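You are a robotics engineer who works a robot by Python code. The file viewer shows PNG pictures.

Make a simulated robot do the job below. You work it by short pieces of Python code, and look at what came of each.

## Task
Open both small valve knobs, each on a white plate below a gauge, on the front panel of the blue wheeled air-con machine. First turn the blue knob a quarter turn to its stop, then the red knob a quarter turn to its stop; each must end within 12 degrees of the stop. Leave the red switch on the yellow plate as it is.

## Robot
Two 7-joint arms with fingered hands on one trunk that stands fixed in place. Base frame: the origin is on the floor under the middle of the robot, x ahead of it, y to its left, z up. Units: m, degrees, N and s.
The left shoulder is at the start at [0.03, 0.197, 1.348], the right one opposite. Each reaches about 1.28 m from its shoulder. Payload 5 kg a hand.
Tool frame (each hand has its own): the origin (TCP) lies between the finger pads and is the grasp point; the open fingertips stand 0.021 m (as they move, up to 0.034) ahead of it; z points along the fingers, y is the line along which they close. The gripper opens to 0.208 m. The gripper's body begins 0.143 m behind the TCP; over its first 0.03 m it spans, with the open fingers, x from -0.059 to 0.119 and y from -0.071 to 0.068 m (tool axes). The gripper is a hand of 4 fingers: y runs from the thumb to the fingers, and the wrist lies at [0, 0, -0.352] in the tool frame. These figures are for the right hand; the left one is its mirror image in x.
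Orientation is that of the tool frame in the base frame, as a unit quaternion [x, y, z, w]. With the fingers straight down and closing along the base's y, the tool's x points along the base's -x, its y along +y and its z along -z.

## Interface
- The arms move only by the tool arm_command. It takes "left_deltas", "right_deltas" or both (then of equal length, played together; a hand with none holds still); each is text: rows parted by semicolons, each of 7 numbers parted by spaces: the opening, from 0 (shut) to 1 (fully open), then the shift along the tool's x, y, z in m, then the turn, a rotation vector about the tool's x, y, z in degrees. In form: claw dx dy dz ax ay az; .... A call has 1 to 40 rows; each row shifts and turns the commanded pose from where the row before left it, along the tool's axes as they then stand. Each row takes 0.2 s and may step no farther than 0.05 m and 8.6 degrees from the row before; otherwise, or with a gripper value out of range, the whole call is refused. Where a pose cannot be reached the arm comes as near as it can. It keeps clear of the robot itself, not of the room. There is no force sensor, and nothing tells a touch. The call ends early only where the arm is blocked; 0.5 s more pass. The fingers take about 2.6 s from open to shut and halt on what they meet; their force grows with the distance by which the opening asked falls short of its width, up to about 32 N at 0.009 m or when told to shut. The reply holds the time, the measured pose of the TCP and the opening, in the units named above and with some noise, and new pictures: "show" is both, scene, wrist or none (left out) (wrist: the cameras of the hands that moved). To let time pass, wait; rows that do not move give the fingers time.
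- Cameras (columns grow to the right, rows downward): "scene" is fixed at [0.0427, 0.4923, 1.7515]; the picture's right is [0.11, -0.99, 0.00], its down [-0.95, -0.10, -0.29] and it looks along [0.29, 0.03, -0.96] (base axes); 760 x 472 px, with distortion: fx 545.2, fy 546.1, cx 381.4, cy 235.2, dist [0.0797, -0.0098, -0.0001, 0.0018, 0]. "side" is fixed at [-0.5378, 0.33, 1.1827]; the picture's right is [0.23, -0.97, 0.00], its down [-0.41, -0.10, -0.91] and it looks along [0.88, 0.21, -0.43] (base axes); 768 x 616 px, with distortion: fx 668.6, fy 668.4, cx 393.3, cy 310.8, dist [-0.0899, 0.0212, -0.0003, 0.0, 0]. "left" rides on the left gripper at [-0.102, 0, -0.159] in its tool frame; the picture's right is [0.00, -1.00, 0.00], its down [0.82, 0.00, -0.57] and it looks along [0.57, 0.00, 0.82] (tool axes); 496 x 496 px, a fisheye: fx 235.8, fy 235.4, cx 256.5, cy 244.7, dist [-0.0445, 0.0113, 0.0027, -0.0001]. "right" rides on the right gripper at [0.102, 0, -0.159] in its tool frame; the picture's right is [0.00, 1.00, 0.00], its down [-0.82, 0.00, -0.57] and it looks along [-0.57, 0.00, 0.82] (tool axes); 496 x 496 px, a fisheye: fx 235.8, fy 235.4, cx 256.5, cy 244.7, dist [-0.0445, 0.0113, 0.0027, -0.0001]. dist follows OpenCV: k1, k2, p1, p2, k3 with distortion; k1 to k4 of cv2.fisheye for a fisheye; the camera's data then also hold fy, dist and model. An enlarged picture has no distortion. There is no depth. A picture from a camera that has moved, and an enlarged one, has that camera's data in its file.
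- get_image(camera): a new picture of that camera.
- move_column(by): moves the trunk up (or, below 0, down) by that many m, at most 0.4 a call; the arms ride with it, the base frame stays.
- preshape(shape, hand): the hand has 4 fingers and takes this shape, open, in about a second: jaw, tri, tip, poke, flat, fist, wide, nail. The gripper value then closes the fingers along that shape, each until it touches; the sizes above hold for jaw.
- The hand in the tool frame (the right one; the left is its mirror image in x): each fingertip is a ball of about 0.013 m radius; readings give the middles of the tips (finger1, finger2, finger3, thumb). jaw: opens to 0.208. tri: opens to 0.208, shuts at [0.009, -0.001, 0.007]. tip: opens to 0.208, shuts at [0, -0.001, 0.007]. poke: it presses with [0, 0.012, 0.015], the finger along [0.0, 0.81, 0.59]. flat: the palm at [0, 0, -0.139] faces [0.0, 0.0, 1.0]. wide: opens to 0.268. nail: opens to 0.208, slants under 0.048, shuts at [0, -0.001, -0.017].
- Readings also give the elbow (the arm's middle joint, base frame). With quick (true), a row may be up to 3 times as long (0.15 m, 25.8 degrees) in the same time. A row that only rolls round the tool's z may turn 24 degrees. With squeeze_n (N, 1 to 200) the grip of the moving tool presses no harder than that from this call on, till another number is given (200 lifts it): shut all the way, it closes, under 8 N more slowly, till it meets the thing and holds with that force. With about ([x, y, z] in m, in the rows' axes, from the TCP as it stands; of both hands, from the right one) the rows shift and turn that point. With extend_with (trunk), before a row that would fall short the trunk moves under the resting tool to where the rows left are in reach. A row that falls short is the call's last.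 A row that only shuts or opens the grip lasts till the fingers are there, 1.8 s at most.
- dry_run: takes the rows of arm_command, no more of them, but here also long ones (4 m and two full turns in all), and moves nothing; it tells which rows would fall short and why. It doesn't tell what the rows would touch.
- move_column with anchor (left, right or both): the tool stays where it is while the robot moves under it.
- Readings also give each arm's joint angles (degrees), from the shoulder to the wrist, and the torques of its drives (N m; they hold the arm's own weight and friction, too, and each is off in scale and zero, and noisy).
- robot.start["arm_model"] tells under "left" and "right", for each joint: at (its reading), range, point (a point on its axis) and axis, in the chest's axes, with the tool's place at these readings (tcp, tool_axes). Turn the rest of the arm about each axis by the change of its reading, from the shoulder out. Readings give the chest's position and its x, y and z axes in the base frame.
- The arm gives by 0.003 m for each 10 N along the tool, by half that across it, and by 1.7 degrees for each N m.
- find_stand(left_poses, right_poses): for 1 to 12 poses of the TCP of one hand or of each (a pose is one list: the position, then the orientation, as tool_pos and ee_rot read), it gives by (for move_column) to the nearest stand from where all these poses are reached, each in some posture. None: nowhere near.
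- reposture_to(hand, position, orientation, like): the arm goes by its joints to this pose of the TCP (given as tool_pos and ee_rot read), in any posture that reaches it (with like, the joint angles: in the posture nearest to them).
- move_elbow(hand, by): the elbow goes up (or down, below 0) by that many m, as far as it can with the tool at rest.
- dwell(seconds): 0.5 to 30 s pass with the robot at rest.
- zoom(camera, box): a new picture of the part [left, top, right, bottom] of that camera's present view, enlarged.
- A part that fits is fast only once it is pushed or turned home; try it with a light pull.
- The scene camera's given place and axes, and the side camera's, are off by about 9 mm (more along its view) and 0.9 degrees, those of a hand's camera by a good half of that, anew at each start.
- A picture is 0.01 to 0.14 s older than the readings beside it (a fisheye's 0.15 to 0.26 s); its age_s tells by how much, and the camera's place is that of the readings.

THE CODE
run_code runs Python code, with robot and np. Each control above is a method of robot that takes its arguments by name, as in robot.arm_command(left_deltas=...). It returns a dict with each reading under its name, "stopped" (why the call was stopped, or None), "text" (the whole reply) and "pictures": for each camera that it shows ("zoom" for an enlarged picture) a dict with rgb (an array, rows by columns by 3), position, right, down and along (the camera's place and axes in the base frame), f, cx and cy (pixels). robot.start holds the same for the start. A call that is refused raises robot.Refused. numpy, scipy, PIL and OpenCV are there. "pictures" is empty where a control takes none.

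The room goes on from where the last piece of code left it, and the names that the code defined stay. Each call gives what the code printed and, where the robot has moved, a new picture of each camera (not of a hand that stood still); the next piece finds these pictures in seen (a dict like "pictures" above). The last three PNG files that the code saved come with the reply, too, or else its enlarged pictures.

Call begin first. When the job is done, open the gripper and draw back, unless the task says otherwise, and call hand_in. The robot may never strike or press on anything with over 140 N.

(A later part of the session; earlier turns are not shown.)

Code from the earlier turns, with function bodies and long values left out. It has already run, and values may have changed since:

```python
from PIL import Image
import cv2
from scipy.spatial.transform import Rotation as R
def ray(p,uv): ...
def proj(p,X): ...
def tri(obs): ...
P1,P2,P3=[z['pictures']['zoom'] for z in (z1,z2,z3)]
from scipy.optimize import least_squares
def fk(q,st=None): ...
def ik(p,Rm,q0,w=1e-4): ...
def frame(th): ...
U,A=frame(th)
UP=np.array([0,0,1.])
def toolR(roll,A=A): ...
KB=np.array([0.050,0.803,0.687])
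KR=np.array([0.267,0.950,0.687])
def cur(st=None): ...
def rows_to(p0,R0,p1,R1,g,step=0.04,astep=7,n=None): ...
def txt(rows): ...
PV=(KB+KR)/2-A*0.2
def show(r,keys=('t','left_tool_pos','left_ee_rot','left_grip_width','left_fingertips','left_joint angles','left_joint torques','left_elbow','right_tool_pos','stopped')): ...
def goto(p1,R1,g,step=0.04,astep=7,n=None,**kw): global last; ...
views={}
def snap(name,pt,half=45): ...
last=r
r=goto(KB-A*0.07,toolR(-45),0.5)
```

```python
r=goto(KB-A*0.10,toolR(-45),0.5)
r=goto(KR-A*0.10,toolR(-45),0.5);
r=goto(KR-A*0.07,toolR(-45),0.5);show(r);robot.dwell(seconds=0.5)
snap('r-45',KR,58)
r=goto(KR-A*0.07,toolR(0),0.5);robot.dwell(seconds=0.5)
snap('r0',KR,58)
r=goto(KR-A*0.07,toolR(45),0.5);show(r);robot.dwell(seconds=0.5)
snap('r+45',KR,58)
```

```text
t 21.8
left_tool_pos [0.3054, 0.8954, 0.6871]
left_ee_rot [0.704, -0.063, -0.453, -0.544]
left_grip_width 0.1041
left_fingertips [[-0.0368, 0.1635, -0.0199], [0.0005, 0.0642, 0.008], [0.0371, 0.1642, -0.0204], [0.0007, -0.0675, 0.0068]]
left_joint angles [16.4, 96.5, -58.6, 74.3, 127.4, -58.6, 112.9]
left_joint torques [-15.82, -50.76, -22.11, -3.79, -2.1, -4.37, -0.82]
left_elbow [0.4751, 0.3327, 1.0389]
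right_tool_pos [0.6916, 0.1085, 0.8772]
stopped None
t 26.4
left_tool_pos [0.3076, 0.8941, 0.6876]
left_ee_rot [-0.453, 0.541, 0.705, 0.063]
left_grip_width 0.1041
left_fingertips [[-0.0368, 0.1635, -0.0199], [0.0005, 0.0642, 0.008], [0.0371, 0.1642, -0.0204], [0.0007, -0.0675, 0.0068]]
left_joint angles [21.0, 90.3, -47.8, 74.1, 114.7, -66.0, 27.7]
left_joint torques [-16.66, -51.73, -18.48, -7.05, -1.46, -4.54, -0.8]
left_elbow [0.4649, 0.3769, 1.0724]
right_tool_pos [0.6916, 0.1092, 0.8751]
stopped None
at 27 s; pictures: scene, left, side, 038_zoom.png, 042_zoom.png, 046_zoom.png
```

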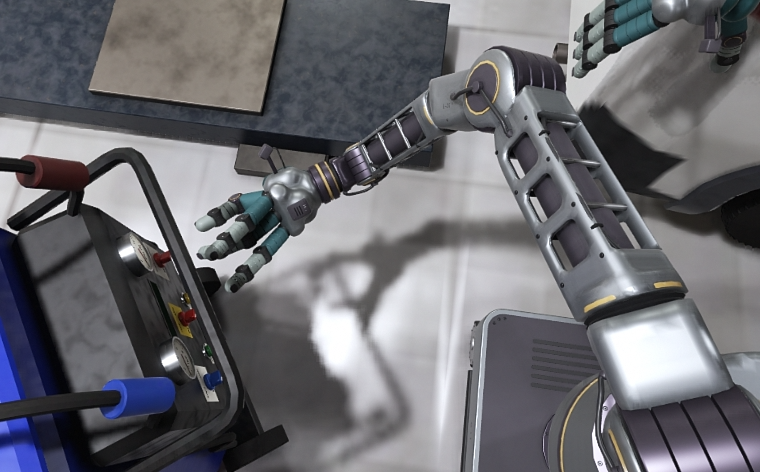

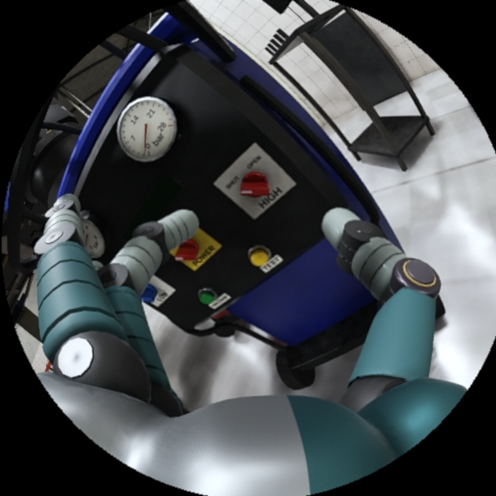

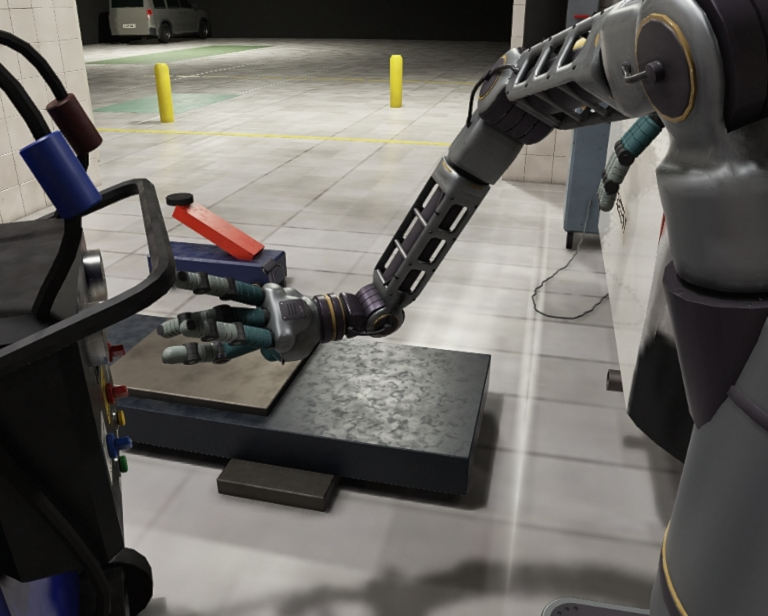

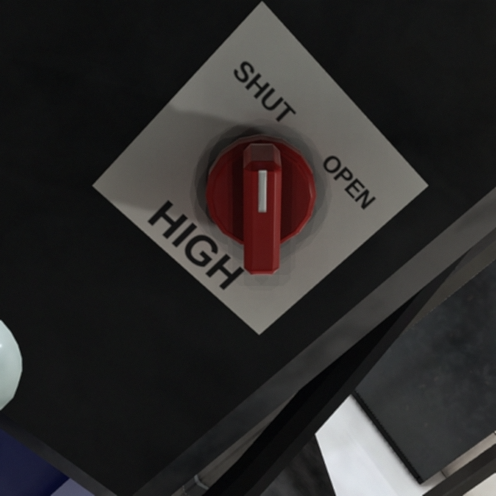

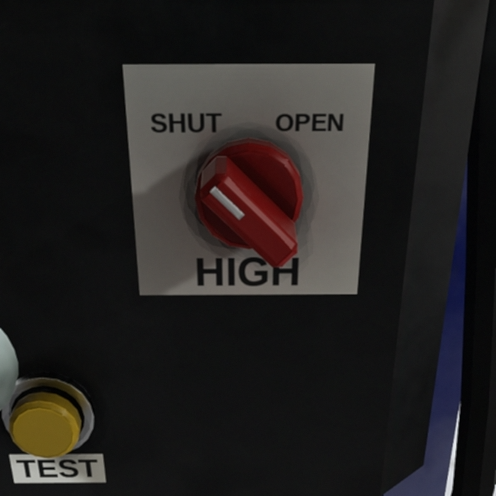

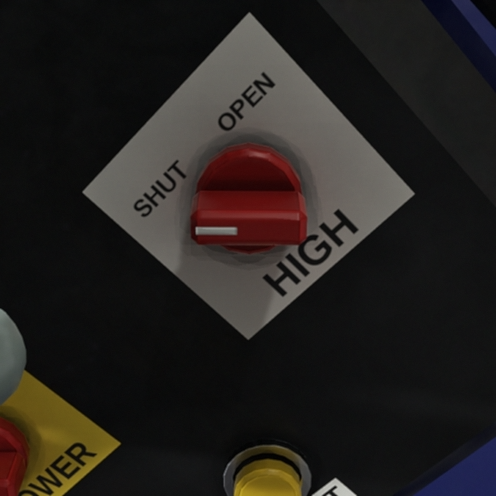

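```python
obs={
'mid_b':dict(bTL=(203,139),bTR=(392,137),bBR=(417,324),bBL=(248,325),bm1=(261,229),bm2=(287,250)),
'b0':dict(bTL=(103,22),bTR=(416,20),bBR=(397,310),bBL=(123,312),bm1=(216,175),bm2=(251,209)),
'b+45':dict(bTL=(49,180),bBL=(249,356),bBR=(449,180),bm1=(186,226.5),bm2=(236,226.5)),
'b-45':dict(bBL=(71,180),bBR=(268,355),bTR=(470,180),bm1=(274,164),bm2=(274,213)),
'mid_r':dict(rTL=(114,127),rTR=(302,126),rBR=(259,313),rBL=(89,315),rm1=(192,217),rm2=(208,238)),
'r-45':dict(rTL=(262,1),rTR=(429,185),rBR=(259,334),rBL=(92,186),rm1=(263,170),rm2=(263,212)),
'r0':dict(rTL=(122,64),rTR=(376,63),rBR=(357,294),rBL=(139,295),rm1=(213,189),rm2=(241,217)),
'r+45':dict(rTL=(82,192),rTR=(249,12),rBR=(415,194),rBL=(248,340),rm1=(195,230.5),rm2=(237,231)),
}
allobs=[(views[k]['z'],o) for k,o in obs.items()]
allobs.append((P3,dict(bTL=(405,304),bTR=(360,280),bBR=(367,207),rTL=(206,188),rBL=(233,113),rBR=(171,71))))
def fixcam(p,x):
    M=np.stack([p['right'],p['down'],p['along']],1)
    M2=M@R.from_rotvec(x[3:6]).as_matrix()
    q=dict(p);q['position']=np.array(p['position'])+M@x[:3];q['right'],q['down'],q['along']=M2.T
    return q
names=sorted({n for _,o in allobs for n in o})
X0=np.array([tri([(p,o[n]) for p,o in allobs if n in o])[0] for n in names])
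nv=len(allobs)
def res(x):
    c=x[:6];pv=x[6:6+6*nv].reshape(nv,6);X=x[6+6*nv:].reshape(-1,3)
    out=[c[:3]/0.004,c[3:]/np.radians(0.5),(pv[:,:3]/0.0003).ravel(),(pv[:,3:]/np.radians(0.08)).ravel()]
    for i,(p,o) in enumerate(allobs):
        q=fixcam(p,c+pv[i])
        for n,uv in o.items(): out.append((proj(q,X[names.index(n)])[0]-uv)/1.0)
    return np.concatenate(out)
s=least_squares(res,np.r_[np.zeros(6+6*nv),X0.ravel()],x_scale=0.001)
cam=s.x[:6];X=dict(zip(names,s.x[6+6*nv:].reshape(-1,3)))
cov=np.linalg.inv(s.jac.T@s.jac);sd=np.sqrt(np.diag(cov))
print('cam',cam[:3],np.degrees(cam[3:]),'sd',sd[:3],np.degrees(sd[3:6]),'rms',np.sqrt(np.mean(s.fun**2)))
for i,n in enumerate(names): print(n,X[n],X0[i],sd[6+6*nv+3*i:9+6*nv+3*i])
C=np.array([X[n] for n in names if n[1] in 'TB']);cc=C.mean(0)
print('svd',np.linalg.svd(C-cc)[2],np.linalg.svd(C-cc)[1])
CB=np.mean([X['b'+k] for k in('TL','TR','BL','BR')],0);CR=np.mean([X['r'+k] for k in('TL','TR','BL','BR')],0)
d=CR-CB;th=np.arctan2(d[1],d[0]);print(CB,CR,np.degrees(th),np.linalg.norm(d))
U,A=frame(th)
for n in names:
    c0=CB if n[0]=='b' else CR
    print(n,np.array([U,UP,-A])@(X[n]-c0))
```

```text
cam [-0.0023  0.0029  0.0038] [-0.4306 -0.1859  0.3801] sd [0.0007 0.0011 0.001 ] [0.1364 0.1374 0.1283] rms 0.499689842589649
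bBL [0.0014 0.8104 0.6551] [-0.005   0.8202  0.6556] [0.001  0.001  0.0005]
bBR [0.0591 0.8509 0.6549] [0.0633 0.8494 0.6599] [0.0008 0.0011 0.0005]
bTL [0.0019 0.8102 0.7254] [0.0157 0.8035 0.7309] [0.0011 0.0011 0.0005]
bTR [0.0592 0.8507 0.7254] [0.0628 0.8467 0.7307] [0.0008 0.0011 0.0005]
bm1 [0.039  0.8007 0.7003] [0.0345 0.8092 0.7029] [0.0009 0.001  0.0004]
bm2 [0.0455 0.8051 0.6926] [0.0415 0.8136 0.695 ] [0.0009 0.001  0.0004]
rBL [0.2152 0.9592 0.6549] [0.2188 0.9584 0.6599] [0.001  0.0011 0.0005]
rBR [0.2731 0.9993 0.6551] [0.2768 0.9975 0.6612] [0.0009 0.0013 0.0006]
rTL [0.2149 0.9596 0.7254] [0.2186 0.9576 0.7303] [0.0009 0.001  0.0004]
rTR [0.2727 1.0002 0.7254] [0.2693 1.0133 0.7302] [0.0009 0.0014 0.0005]
rm1 [0.2525 0.9498 0.7004] [0.2496 0.9588 0.704 ] [0.0009 0.0011 0.0004]
rm2 [0.2588 0.9544 0.6925] [0.256  0.9639 0.6958] [0.0009 0.0011 0.0004]
svd [[ 0.82    0.5723  0.0002]
 [-0.0019  0.0023  1.    ]
 [-0.5723  0.82   -0.003 ]] [0.3815 0.0996 0.0009]
[0.0304 0.8305 0.6902] [0.244  0.9796 0.6902] 34.90165538393438 0.2604321936043449
bBL [-0.0353 -0.0351 -0.0001]
bBR [ 0.0352 -0.0353 -0.0003]
bTL [-0.035   0.0352  0.0004]
bTR [ 0.0352  0.0352 -0.    ]
bm1 [-0.01    0.0101  0.0295]
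bm2 [-0.0022  0.0024  0.0295]
rBL [-0.0353 -0.0353  0.0003]
rBR [ 0.0351 -0.0351  0.0005]
rTL [-0.0352  0.0352 -0.0002]
rTR [ 0.0354  0.0352 -0.0005]
rm1 [-0.01    0.0102  0.0293]
rm2 [-0.0022  0.0023  0.0291]
at 27 s; pictures: none, as the robot has not moved
```

```python
def local(C0,roll):
    # axes: along blade(pointer), across, out
    a=np.radians(roll)
    e1=np.sin(a)*U+np.cos(a)*UP;e2=np.cos(a)*U-np.sin(a)*UP
    return np.stack([e1,e2,-A],1)
def hit(p,uv,C0,L,ax,val):
    o,d=ray(p,uv);o=L.T@(o-C0);d=L.T@d
    return o+d*(val-o[ax])/d[ax]
pv=s.x[6:6+6*nv].reshape(nv,6);keys=list(obs)
def vp(k): return fixcam(views[k]['z'],cam+pv[keys.index(k)])
L=local(CB,-45)
p=vp('b-45')
for uv in [(251,200),(296,200),(258,230),(287,230),(273,286),(206,190),(337,190),(274,130)]:
    print(uv,hit(p,uv,CB,L,2,0.029),hit(p,uv,CB,L,2,0.026),hit(p,uv,CB,L,2,0.008))
p=vp('b+45')
for uv in [(250,178),(250,203),(250,213),(250,243),(180,215),(320,215),(250,125),(250,121)]:
    print(uv,hit(p,uv,CB,L,1,0.0055),hit(p,uv,CB,L,1,0.017),hit(p,uv,CB,L,2,0.029))
ims=[Image.fromarray(views[k]['z']['rgb']).crop((150,90,370,310)).resize((660,660),Image.LANCZOS).point(lambda v:int(255*(v/255)**0.6)) for k in('b+45','b-45')]
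o=Image.new('RGB',(1320,660));o.paste(ims[0],(0,0));o.paste(ims[1],(660,0));o.save('k.png')
```

```text
(251, 200) [ 0.0061 -0.0049  0.029 ] [ 0.0049 -0.0049  0.026 ] [-0.0021 -0.0049  0.008 ]
(296, 200) [0.0061 0.0052 0.029 ] [0.0049 0.0053 0.026 ] [-0.0021  0.0061  0.008 ]
(258, 230) [-0.001  -0.0034  0.029 ] [-0.0023 -0.0033  0.026 ] [-0.0099 -0.0032  0.008 ]
(287, 230) [-0.001   0.0033  0.029 ] [-0.0023  0.0034  0.026 ] [-0.0099  0.004   0.008 ]
(273, 286) [-0.015   0.0002  0.029 ] [-0.0164  0.0003  0.026 ] [-0.0251  0.0007  0.008 ]
(206, 190) [ 0.0084 -0.015   0.029 ] [ 0.0073 -0.0151  0.026 ] [ 0.0004 -0.0159  0.008 ]
(337, 190) [0.0084 0.0143 0.029 ] [0.0072 0.0145 0.026 ] [0.0004 0.016  0.008 ]
(274, 130) [0.0218 0.0001 0.029 ] [0.0208 0.0001 0.026 ] [0.015  0.0005 0.008 ]
(250, 178) [-0.0001  0.0055  0.0136] [-0.      0.017   0.0452] [-0.0001  0.0111  0.029 ]
(250, 203) [-0.0001  0.0055  0.0294] [-0.     0.017  0.059] [-0.0001  0.0054  0.029 ]
(250, 213) [-0.0001  0.0055  0.0352] [0.     0.017  0.0641] [-0.0001  0.003   0.029 ]
(250, 243) [-0.      0.0055  0.0515] [0.0001 0.017  0.0782] [-0.0001 -0.0042  0.029 ]
(180, 215) [0.0152 0.0055 0.0363] [0.0133 0.017  0.065 ] [0.0157 0.0026 0.029 ]
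(320, 215) [-0.0153  0.0055  0.0364] [-0.0133  0.017   0.0651] [-0.0159  0.0025  0.029 ]
(250, 125) [-0.0003  0.0055 -0.026 ] [-0.0002  0.017   0.0107] [-0.0001  0.0227  0.029 ]
(250, 121) [-0.0003  0.0055 -0.0294] [-0.0002  0.017   0.0077] [-0.0001  0.0236  0.029 ]
at 27 s; pictures: k.png
```

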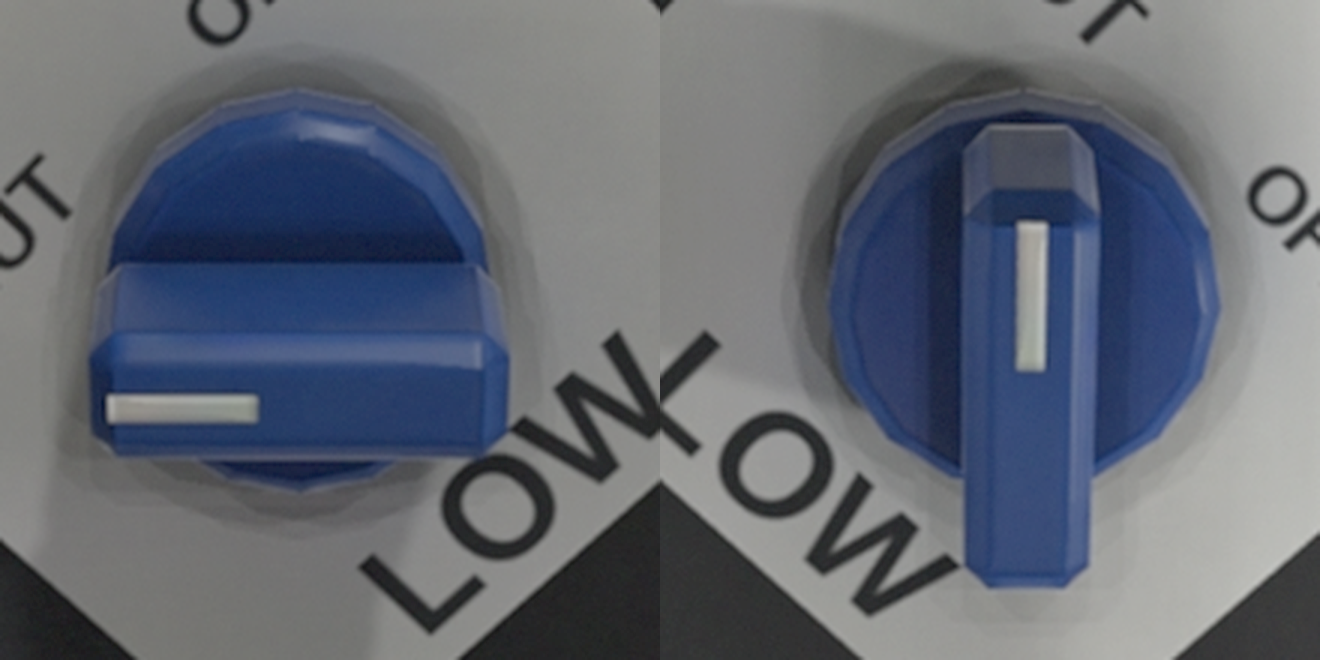

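```python
def TR(roll): return toolR(roll,A)
def err(p1,R1):
    p,Rm=cur();return R1.T@(p-p1),np.degrees(R.from_matrix(R1.T@Rm).as_rotvec())
def settle(p1,R1,g,it=3):
    global last
    for i in range(it):
        last=robot.dwell(seconds=0.5)
        e,a=err(p1,R1)
        if np.abs(e).max()<0.0005 and np.abs(a).max()<0.25: break
        goto(p1,R1,g,n=2)
    else:
        last=robot.dwell(seconds=0.5)
    print('err',*err(p1,R1))
last=robot.dwell(seconds=0.5)
goto(CR-A*0.13,TR(20),0.3)
goto(CB-A*0.13,TR(-45),0.17,step=0.03)
g=0.17
goto(CB-A*0.07,TR(-45),g,step=0.015)
settle(CB-A*0.07,TR(-45),g);show(last)
def overlay(name,C0,roll,half=50,file='o.png'):
    z=snap(name,C0-A*0.025,half);p=fixcam(views[name]['z'],cam);st=views[name]['st']
    im=cv2.resize(views[name]['z']['rgb'],None,fx=2,fy=2,interpolation=cv2.INTER_CUBIC)
    im=(255*(im/255.)**0.7).astype(np.uint8)
    def pl(Pts,col,closed=True):
        uv=proj(p,np.array(Pts))*2+0.5;cv2.polylines(im,[np.round(uv).astype(np.int32)],closed,col,1,cv2.LINE_AA)
    pl([C0+U*a*0.0352+UP*b*0.0352 for a,b in((-1,-1),(1,-1),(1,1),(-1,1))],(0,255,0))
    L=local(C0,roll)
    pl([C0+L@np.array([a*0.015,b*0.005,0.028]) for a,b in((-1,-1),(1,-1),(1,1),(-1,1))],(0,255,0))
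    pl([C0+L@np.array([a,0,0.0294]) for a in(0.0033,0.0142)],(255,0,255),False)
    pp,Rm=cur(last)
    for t in (last['left_fingertips'][1],last['left_fingertips'][3]):
        c=pp+Rm@np.array(t);d=c-p['position'];d/=np.linalg.norm(d)
        e1=np.cross(d,UP);e1/=np.linalg.norm(e1);e2=np.cross(d,e1)
        pl([c+0.013*(np.cos(a)*e1+np.sin(a)*e2) for a in np.linspace(0,6.283,40)],(255,255,0))
    Image.fromarray(im).save(file)
overlay('b_pre',CB,-45,60)
```

```text
err [ 0.0002  0.0005 -0.0009] [ 0.1527  0.188  -0.1118]
t 37.0
left_tool_pos [0.0708, 0.7723, 0.6897]
left_ee_rot [0.704, -0.063, -0.452, -0.543]
left_grip_width 0.0347
left_fingertips [[-0.0369, 0.164, -0.0204], [-0.0001, 0.0304, 0.009], [0.0374, 0.1638, -0.0205], [0.0003, -0.0326, 0.0055]]
left_joint angles [4.8, 109.1, -59.7, 109.4, 122.4, -36.3, 144.3]
left_joint torques [-12.89, -33.99, -21.53, 8.96, 0.08, -4.66, -0.91]
left_elbow [0.4704, 0.2061, 0.9757]
right_tool_pos [0.6916, 0.1092, 0.8752]
stopped None
at 37 s; pictures: scene, left, side, o.png
```

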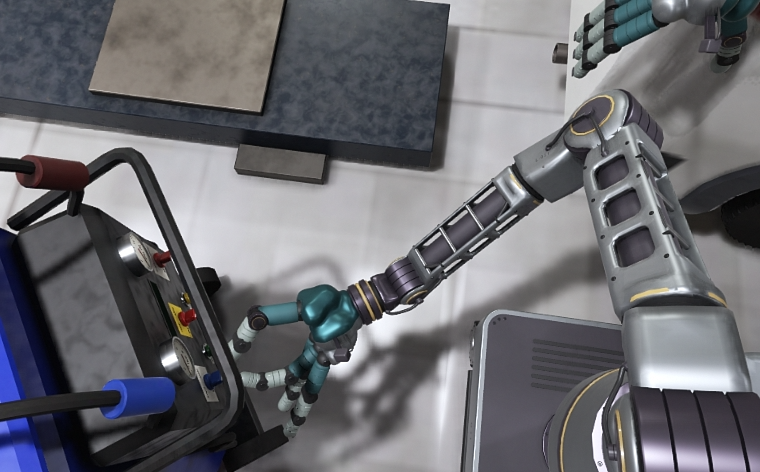

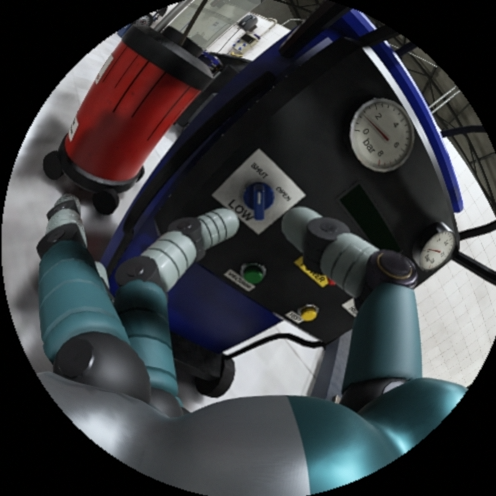

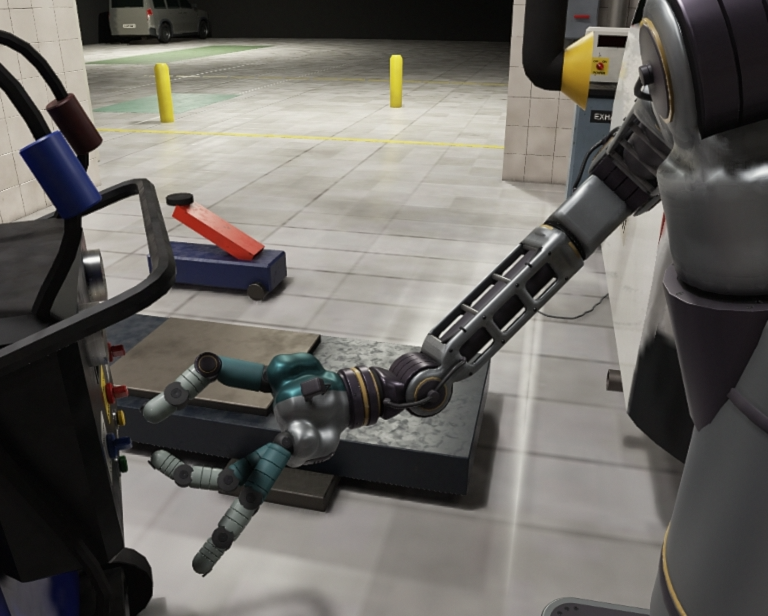

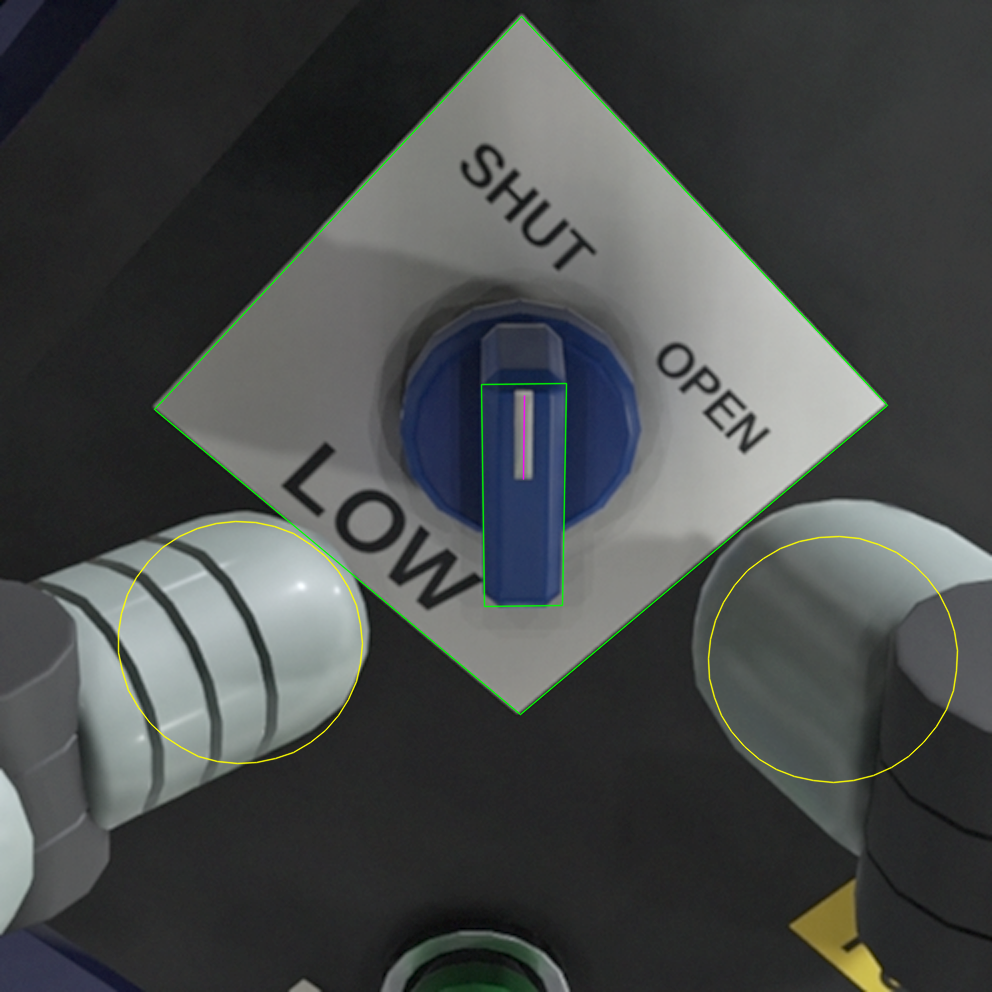

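```python
D=0.0315
goto(CB-A*0.04,TR(-45),g,step=0.008);last=robot.dwell(seconds=0.5);print(err(CB-A*0.04,TR(-45)))
goto(CB-A*D,TR(-45),g,step=0.003)
settle(CB-A*D,TR(-45),g,it=1);show(last)
overlay('b_in',CB,-45,60)
robot.zoom(camera='side',box=[70,370,200,500]);
```

```text
(array([-0.0002, -0.0001,  0.0009]), array([-0.2814, -0.3807,  0.1128]))
err [ 0.0012 -0.0001  0.0002] [ 0.2721 -0.0026 -0.3703]
t 41.6
left_tool_pos [0.0491, 0.8054, 0.6894]
left_ee_rot [0.703, -0.061, -0.452, -0.545]
left_grip_width 0.0347
left_fingertips [[-0.0369, 0.164, -0.0204], [-0.0001, 0.0304, 0.009], [0.0374, 0.1638, -0.0205], [0.0003, -0.0326, 0.0055]]
left_joint angles [9.7, 108.2, -61.4, 108.0, 116.4, -36.2, 148.7]
left_joint torques [-12.09, -35.69, -21.19, 8.28, 0.36, -4.64, -0.88]
left_elbow [0.4666, 0.2441, 0.9668]
right_tool_pos [0.6916, 0.1093, 0.8752]
stopped None
at 42 s; pictures: scene, left, side, o.png
```

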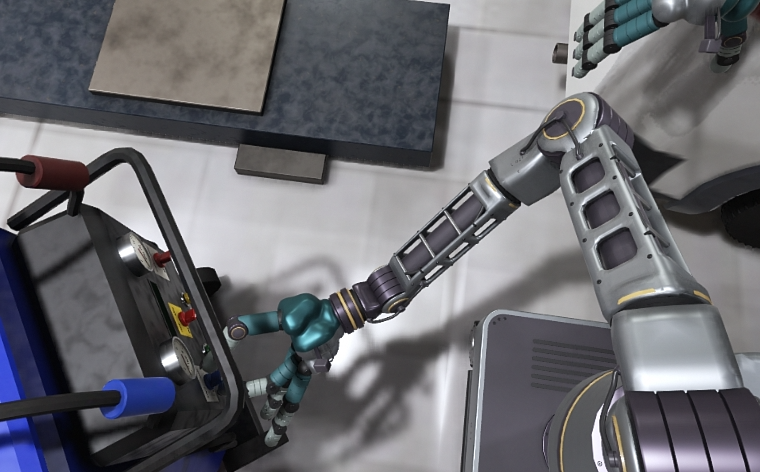

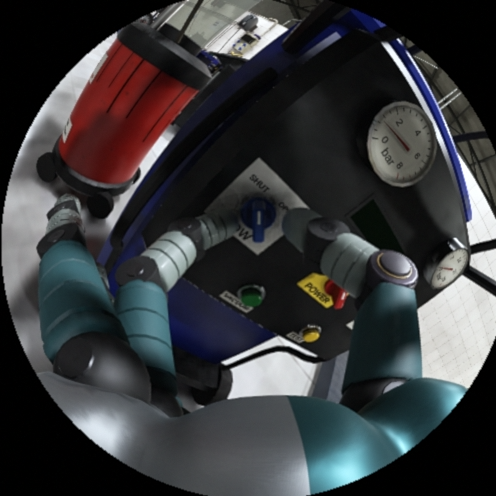

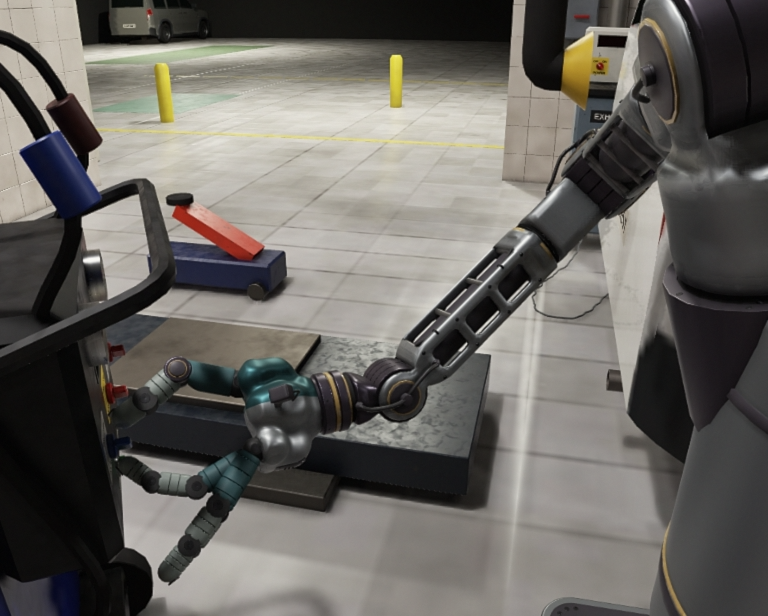

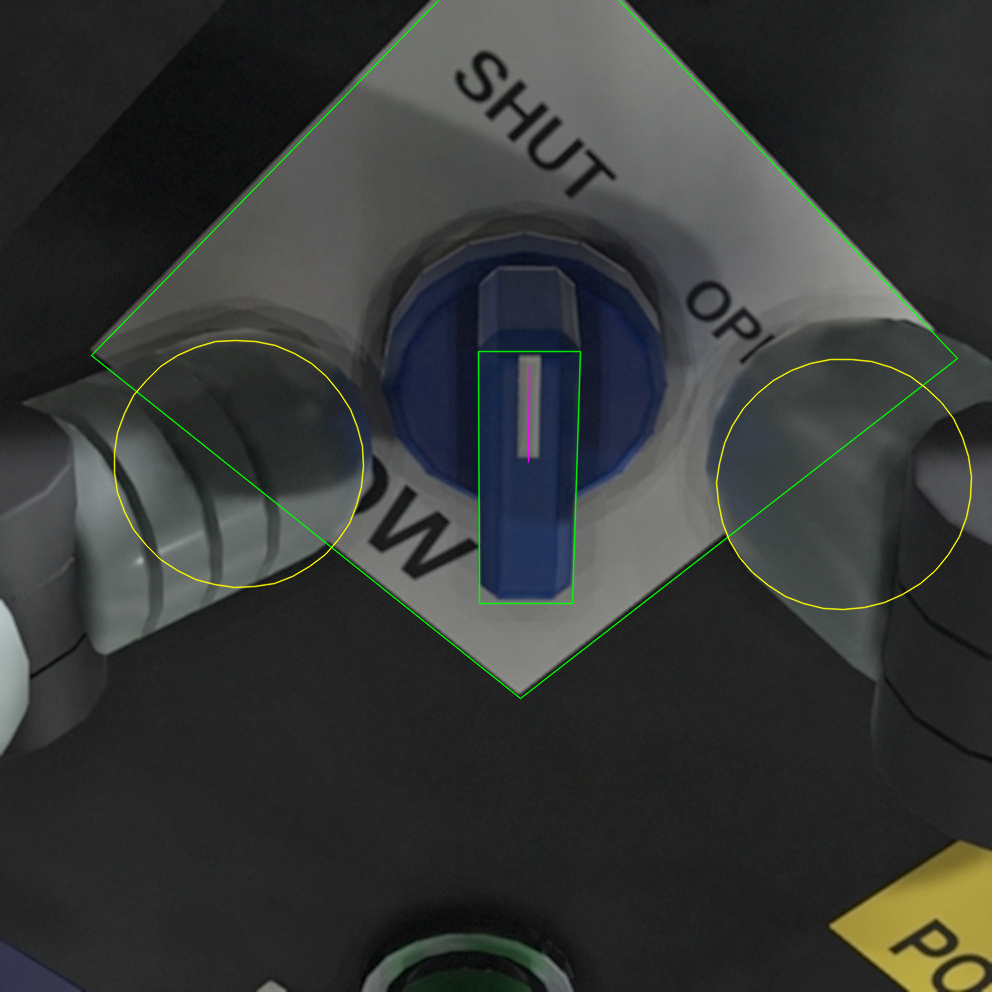

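```python
last=robot.arm_command(left_deltas=f'{g} -0.0007 0.0007 0 0 0 0; {g} 0 0 0 0 0 0')
last=robot.arm_command(left_deltas='0 0 0 0 0 0 0; 0 0 0 0 0 0 0; 0 0 0 0 0 0 0',squeeze_n=20)
last=robot.dwell(seconds=0.7);show(last);print(err(CB-A*D,TR(-45)))
overlay('b_grip',CB,-45,60)
```

```text
t 45.4
left_tool_pos [0.0478, 0.8032, 0.6893]
left_ee_rot [0.707, -0.058, -0.453, -0.54]
left_grip_width 0.0089
left_fingertips [[-0.0369, 0.1251, 0.006], [0.0, 0.0179, 0.0098], [0.0366, 0.1251, 0.0065], [0.0, -0.0174, 0.0053]]
left_joint angles [9.8, 107.7, -61.2, 108.3, 116.4, -35.8, 148.4]
left_joint torques [-13.24, -35.0, -25.02, 8.76, -0.01, -5.9, -0.75]
left_elbow [0.4651, 0.2462, 0.9748]
right_tool_pos [0.6916, 0.1093, 0.8752]
stopped None
(array([-0.0003,  0.0016, -0.0009]), array([-0.5432, -0.0259, -0.3185]))
at 45 s; pictures: scene, left, side, o.png
```

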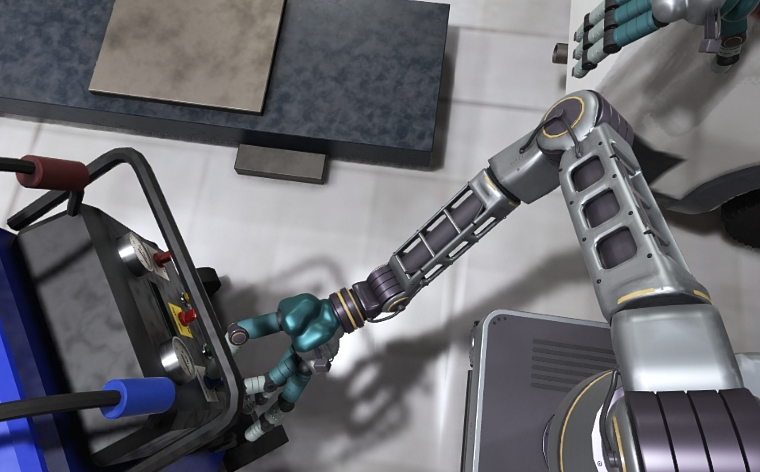

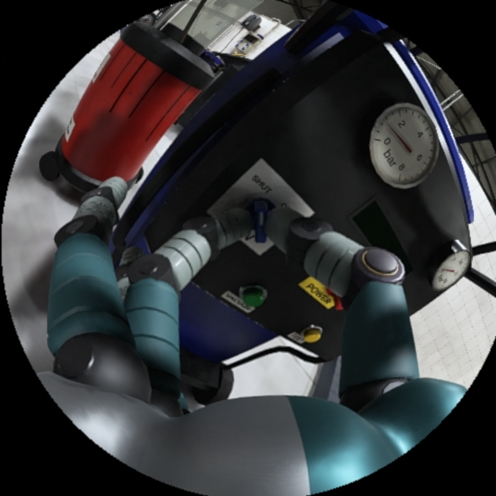

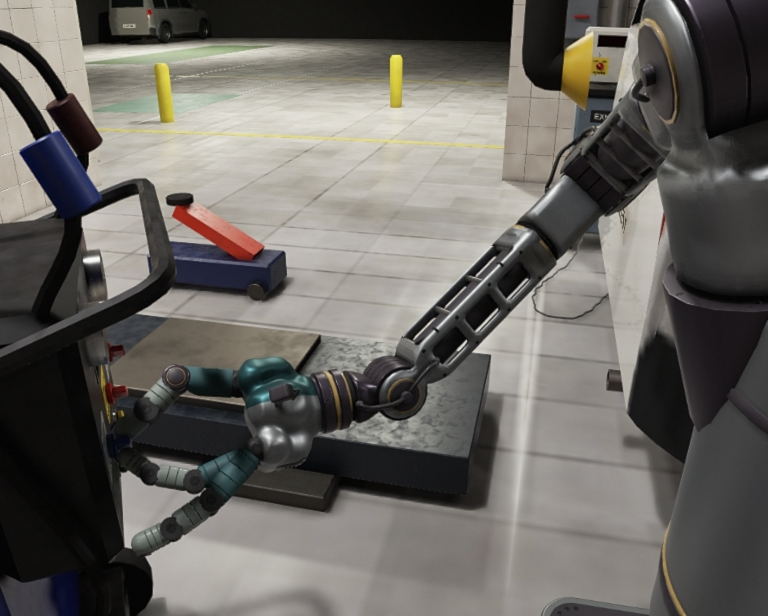

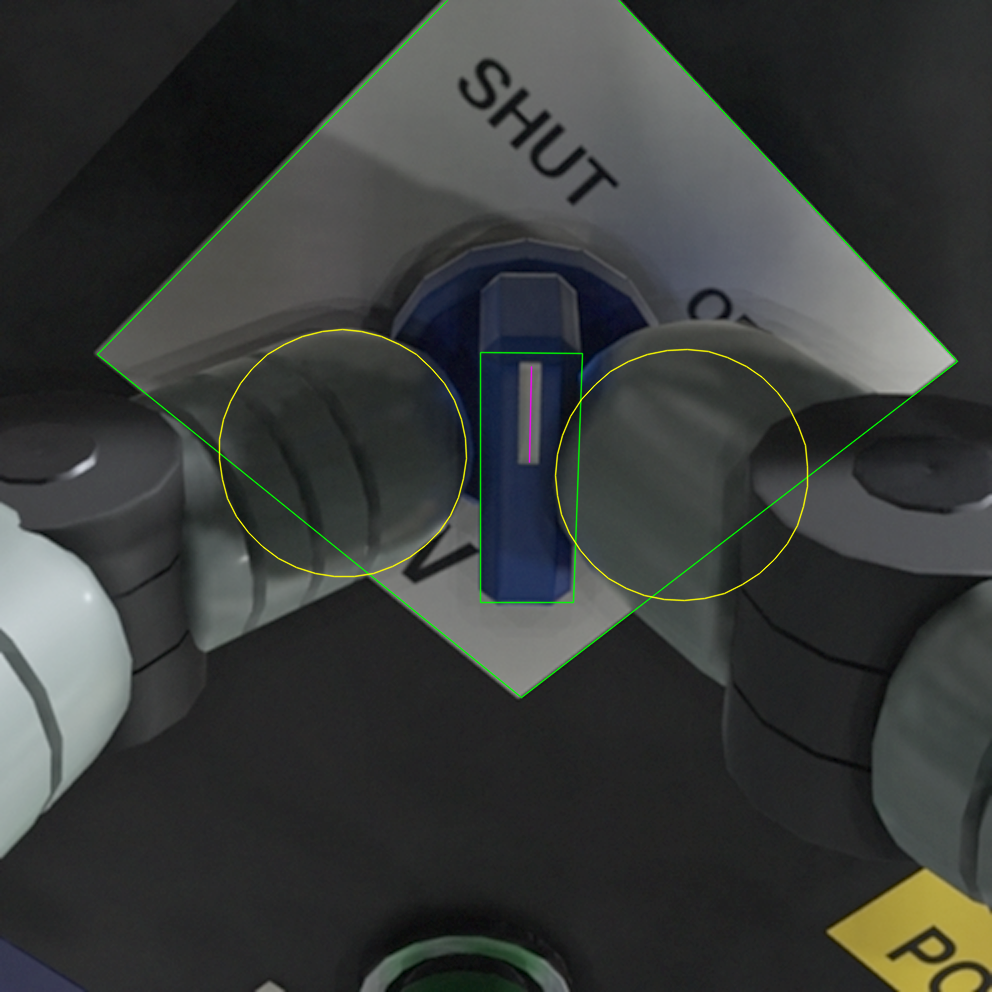

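```python
def roll_now():
    p,Rm=cur();x=-Rm[:,0];return np.degrees(np.arctan2(x@U,x@UP))
def turn(deg,step=3,about=(0,-0.001,0)):
    global last
    n=int(np.ceil(abs(deg)/step))
    r=robot.arm_command(left_deltas='; '.join([f'0 0 0 0 0 0 {deg/n:.4f}']*n),about=list(about))
    last=robot.dwell(seconds=0.5)
    print('stopped',r['stopped'],'roll',roll_now(),'pos err',np.array([U,UP,-A])@(cur()[0]-C0),last['left_grip_width'],last['left_joint torques'],last['left_fingertips'])
C0=CB
turn(30)
overlay('b_30',CB,roll_now(),60)
```

```text
stopped None roll -15.562078578971791 pos err [-0.0008 -0.0002  0.0312] 0.009 [-12.45, -37.4, -25.4, 8.53, 0.63, -6.7, -0.77] [[-0.0369, 0.1251, 0.006], [0.0, 0.0179, 0.0098], [0.0366, 0.1251, 0.0065], [0.0, -0.0174, 0.0053]]
at 48 s; pictures: scene, left, side, o.png
```

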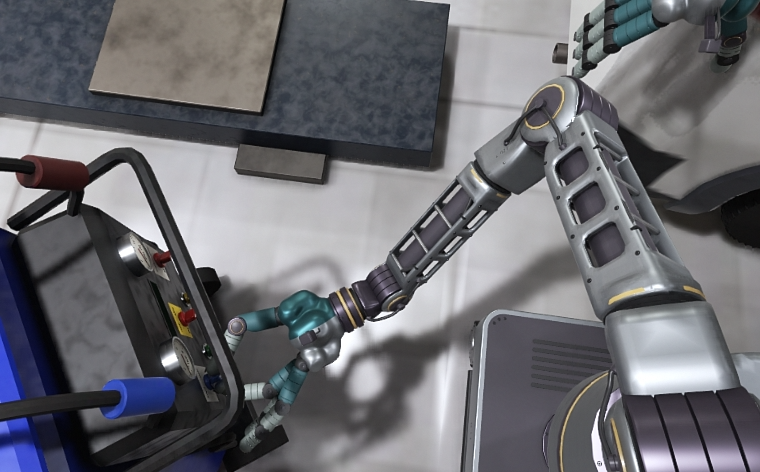

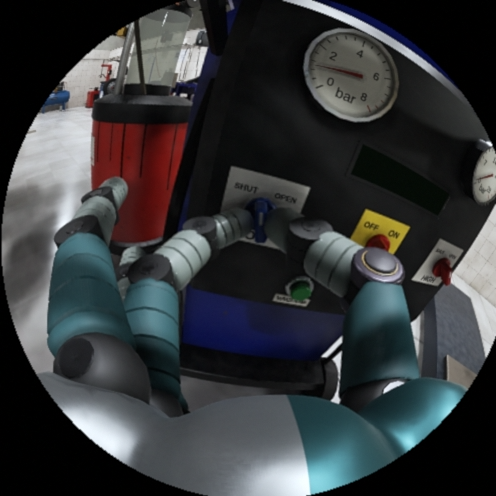

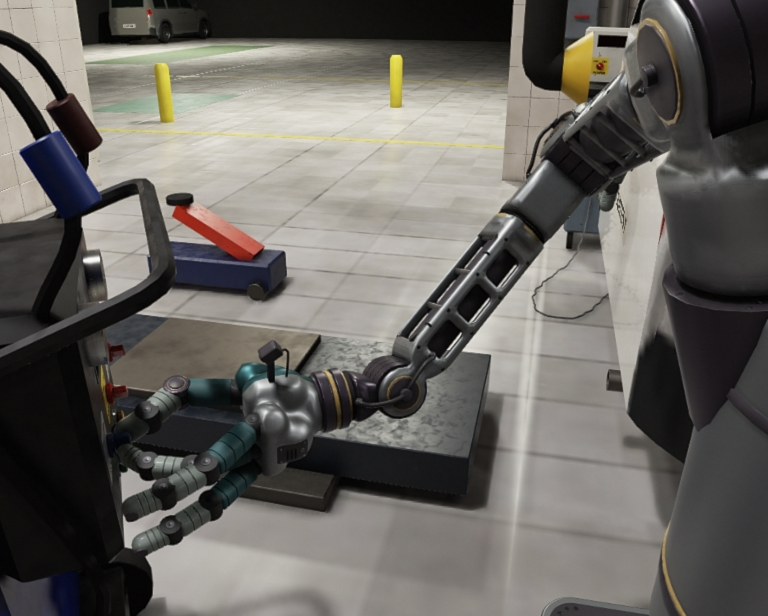

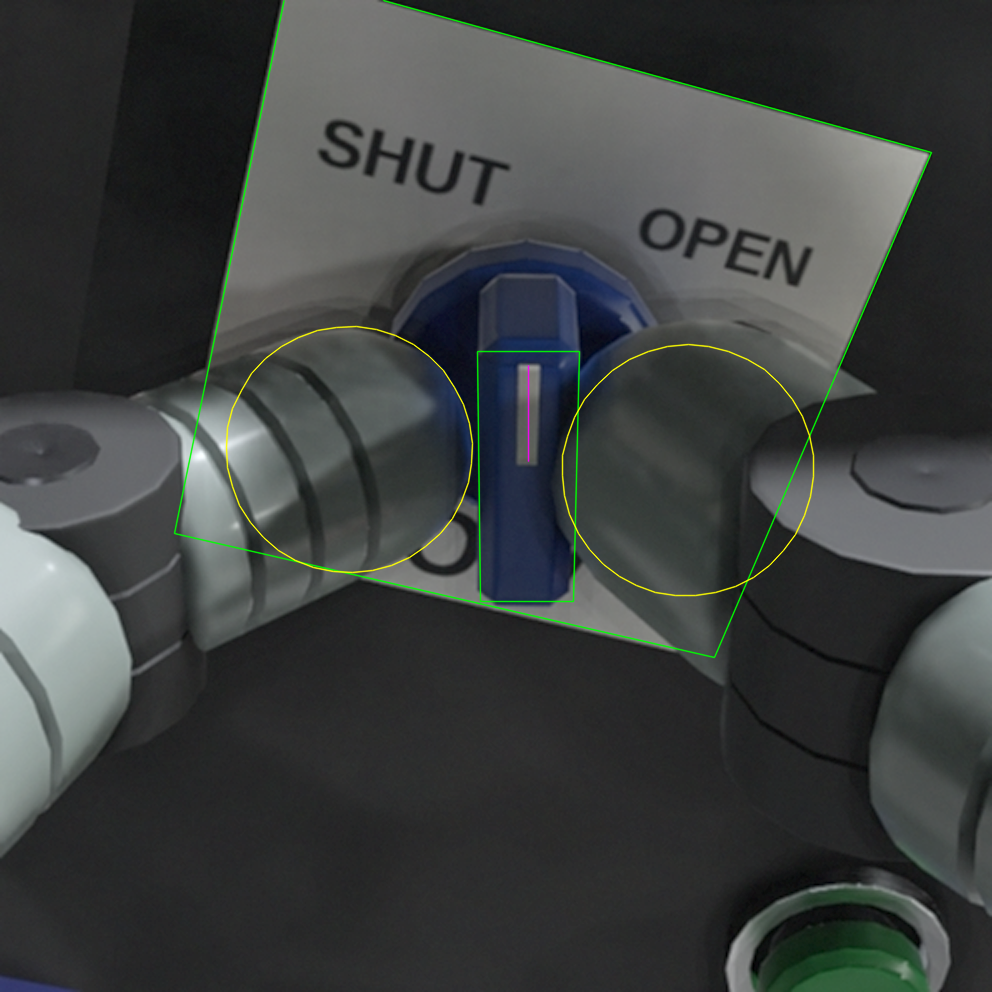

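```python
turn(30)
turn(30)
overlay('b_90',CB,45,60)
```

```text
stopped None roll 14.53261950853148 pos err [-0.0007  0.0002  0.0311] 0.0088 [-11.57, -38.49, -26.46, 8.96, 1.08, -7.09, -0.84] [[-0.0369, 0.1251, 0.006], [0.0, 0.0179, 0.0098], [0.0366, 0.1251, 0.0065], [0.0, -0.0174, 0.0053]]
stopped None roll 44.5105621068238 pos err [-0.001   0.0011  0.0317] 0.0087 [-13.02, -40.19, -24.67, 6.87, 0.78, -7.06, -0.73] [[-0.0369, 0.1251, 0.006], [0.0005, 0.0165, 0.0083], [0.0366, 0.1251, 0.0065], [0.0, -0.0174, 0.0053]]
at 54 s; pictures: scene, left, side, o.png
```

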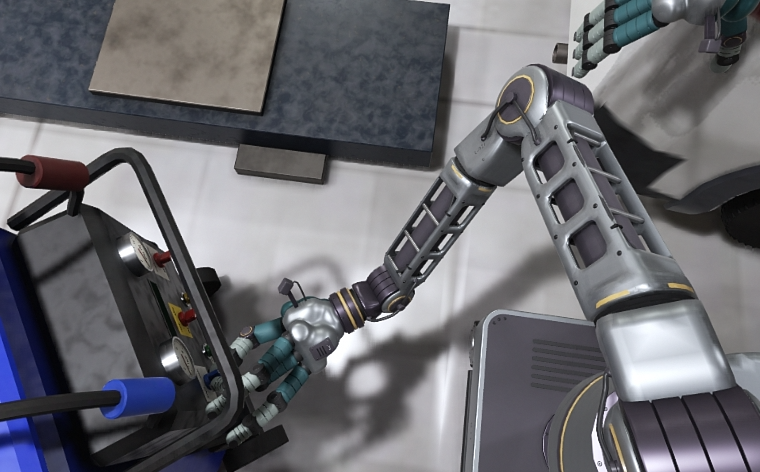

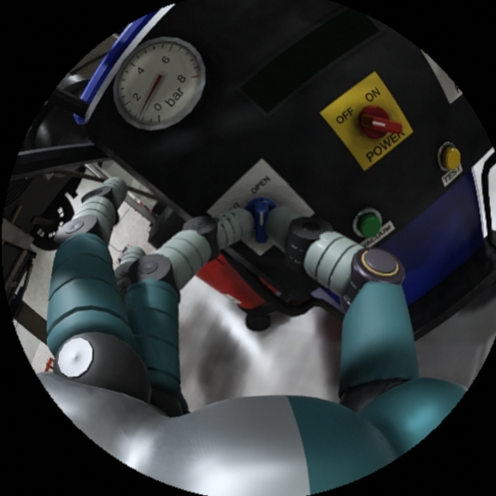

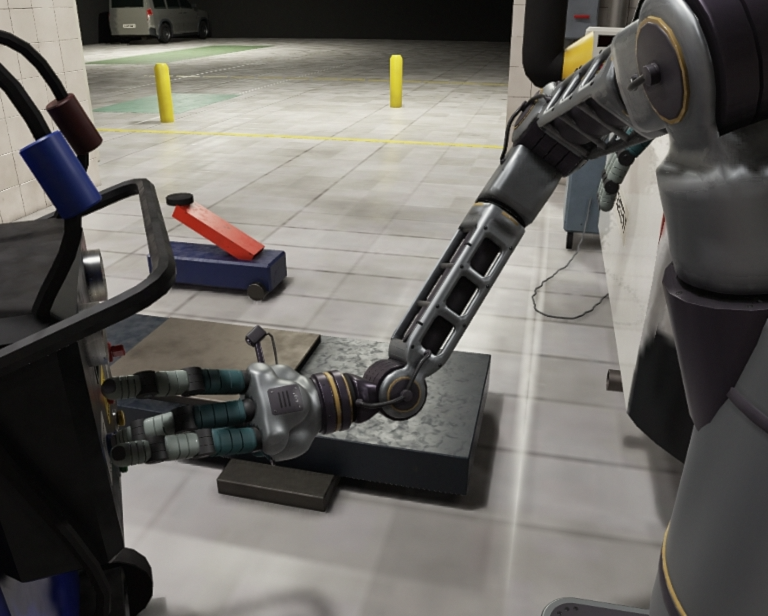

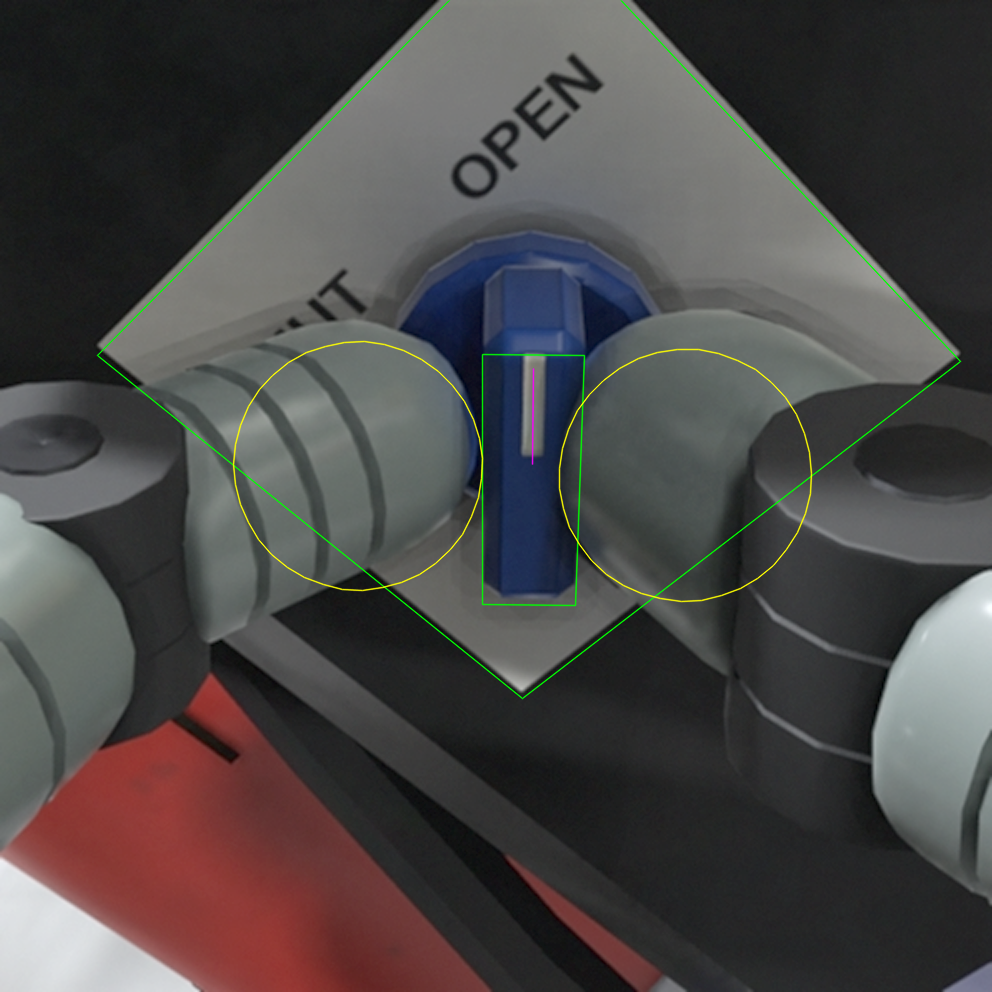

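```python
turn(3,step=1)
overlay('b_93',CB,45,60,'o1.png')
last=robot.arm_command(left_deltas=f'{g} 0 0 0 0 0 0; {g} 0 0 0 0 0 0; {g} 0 0 0 0 0 0')
last=robot.dwell(seconds=0.7);print(last['left_grip_width'],last['left_fingertips'])
if last['left_grip_width']>0.025:
    last=robot.arm_command(left_deltas='; '.join([f'{g} 0 0 -0.008 0 0 0']*5))
    last=robot.dwell(seconds=0.5)
    overlay('b_done',CB,45,60,'o2.png')
```

```text
stopped None roll 47.64088633981352 pos err [-0.0009  0.0012  0.0317] 0.0087 [-12.41, -39.86, -24.68, 6.73, 1.29, -6.8, -0.8] [[-0.0371, 0.1239, 0.0059], [0.0001, 0.0171, 0.0075], [0.0366, 0.1251, 0.0065], [0.0004, -0.0184, 0.0051]]
0.0355 [[-0.0367, 0.1634, -0.0194], [0.0003, 0.0294, 0.0085], [0.0372, 0.1639, -0.0204], [-0.0002, -0.0327, 0.0066]]
at 60 s; pictures: scene, left, side, o1.png, o2.png
```

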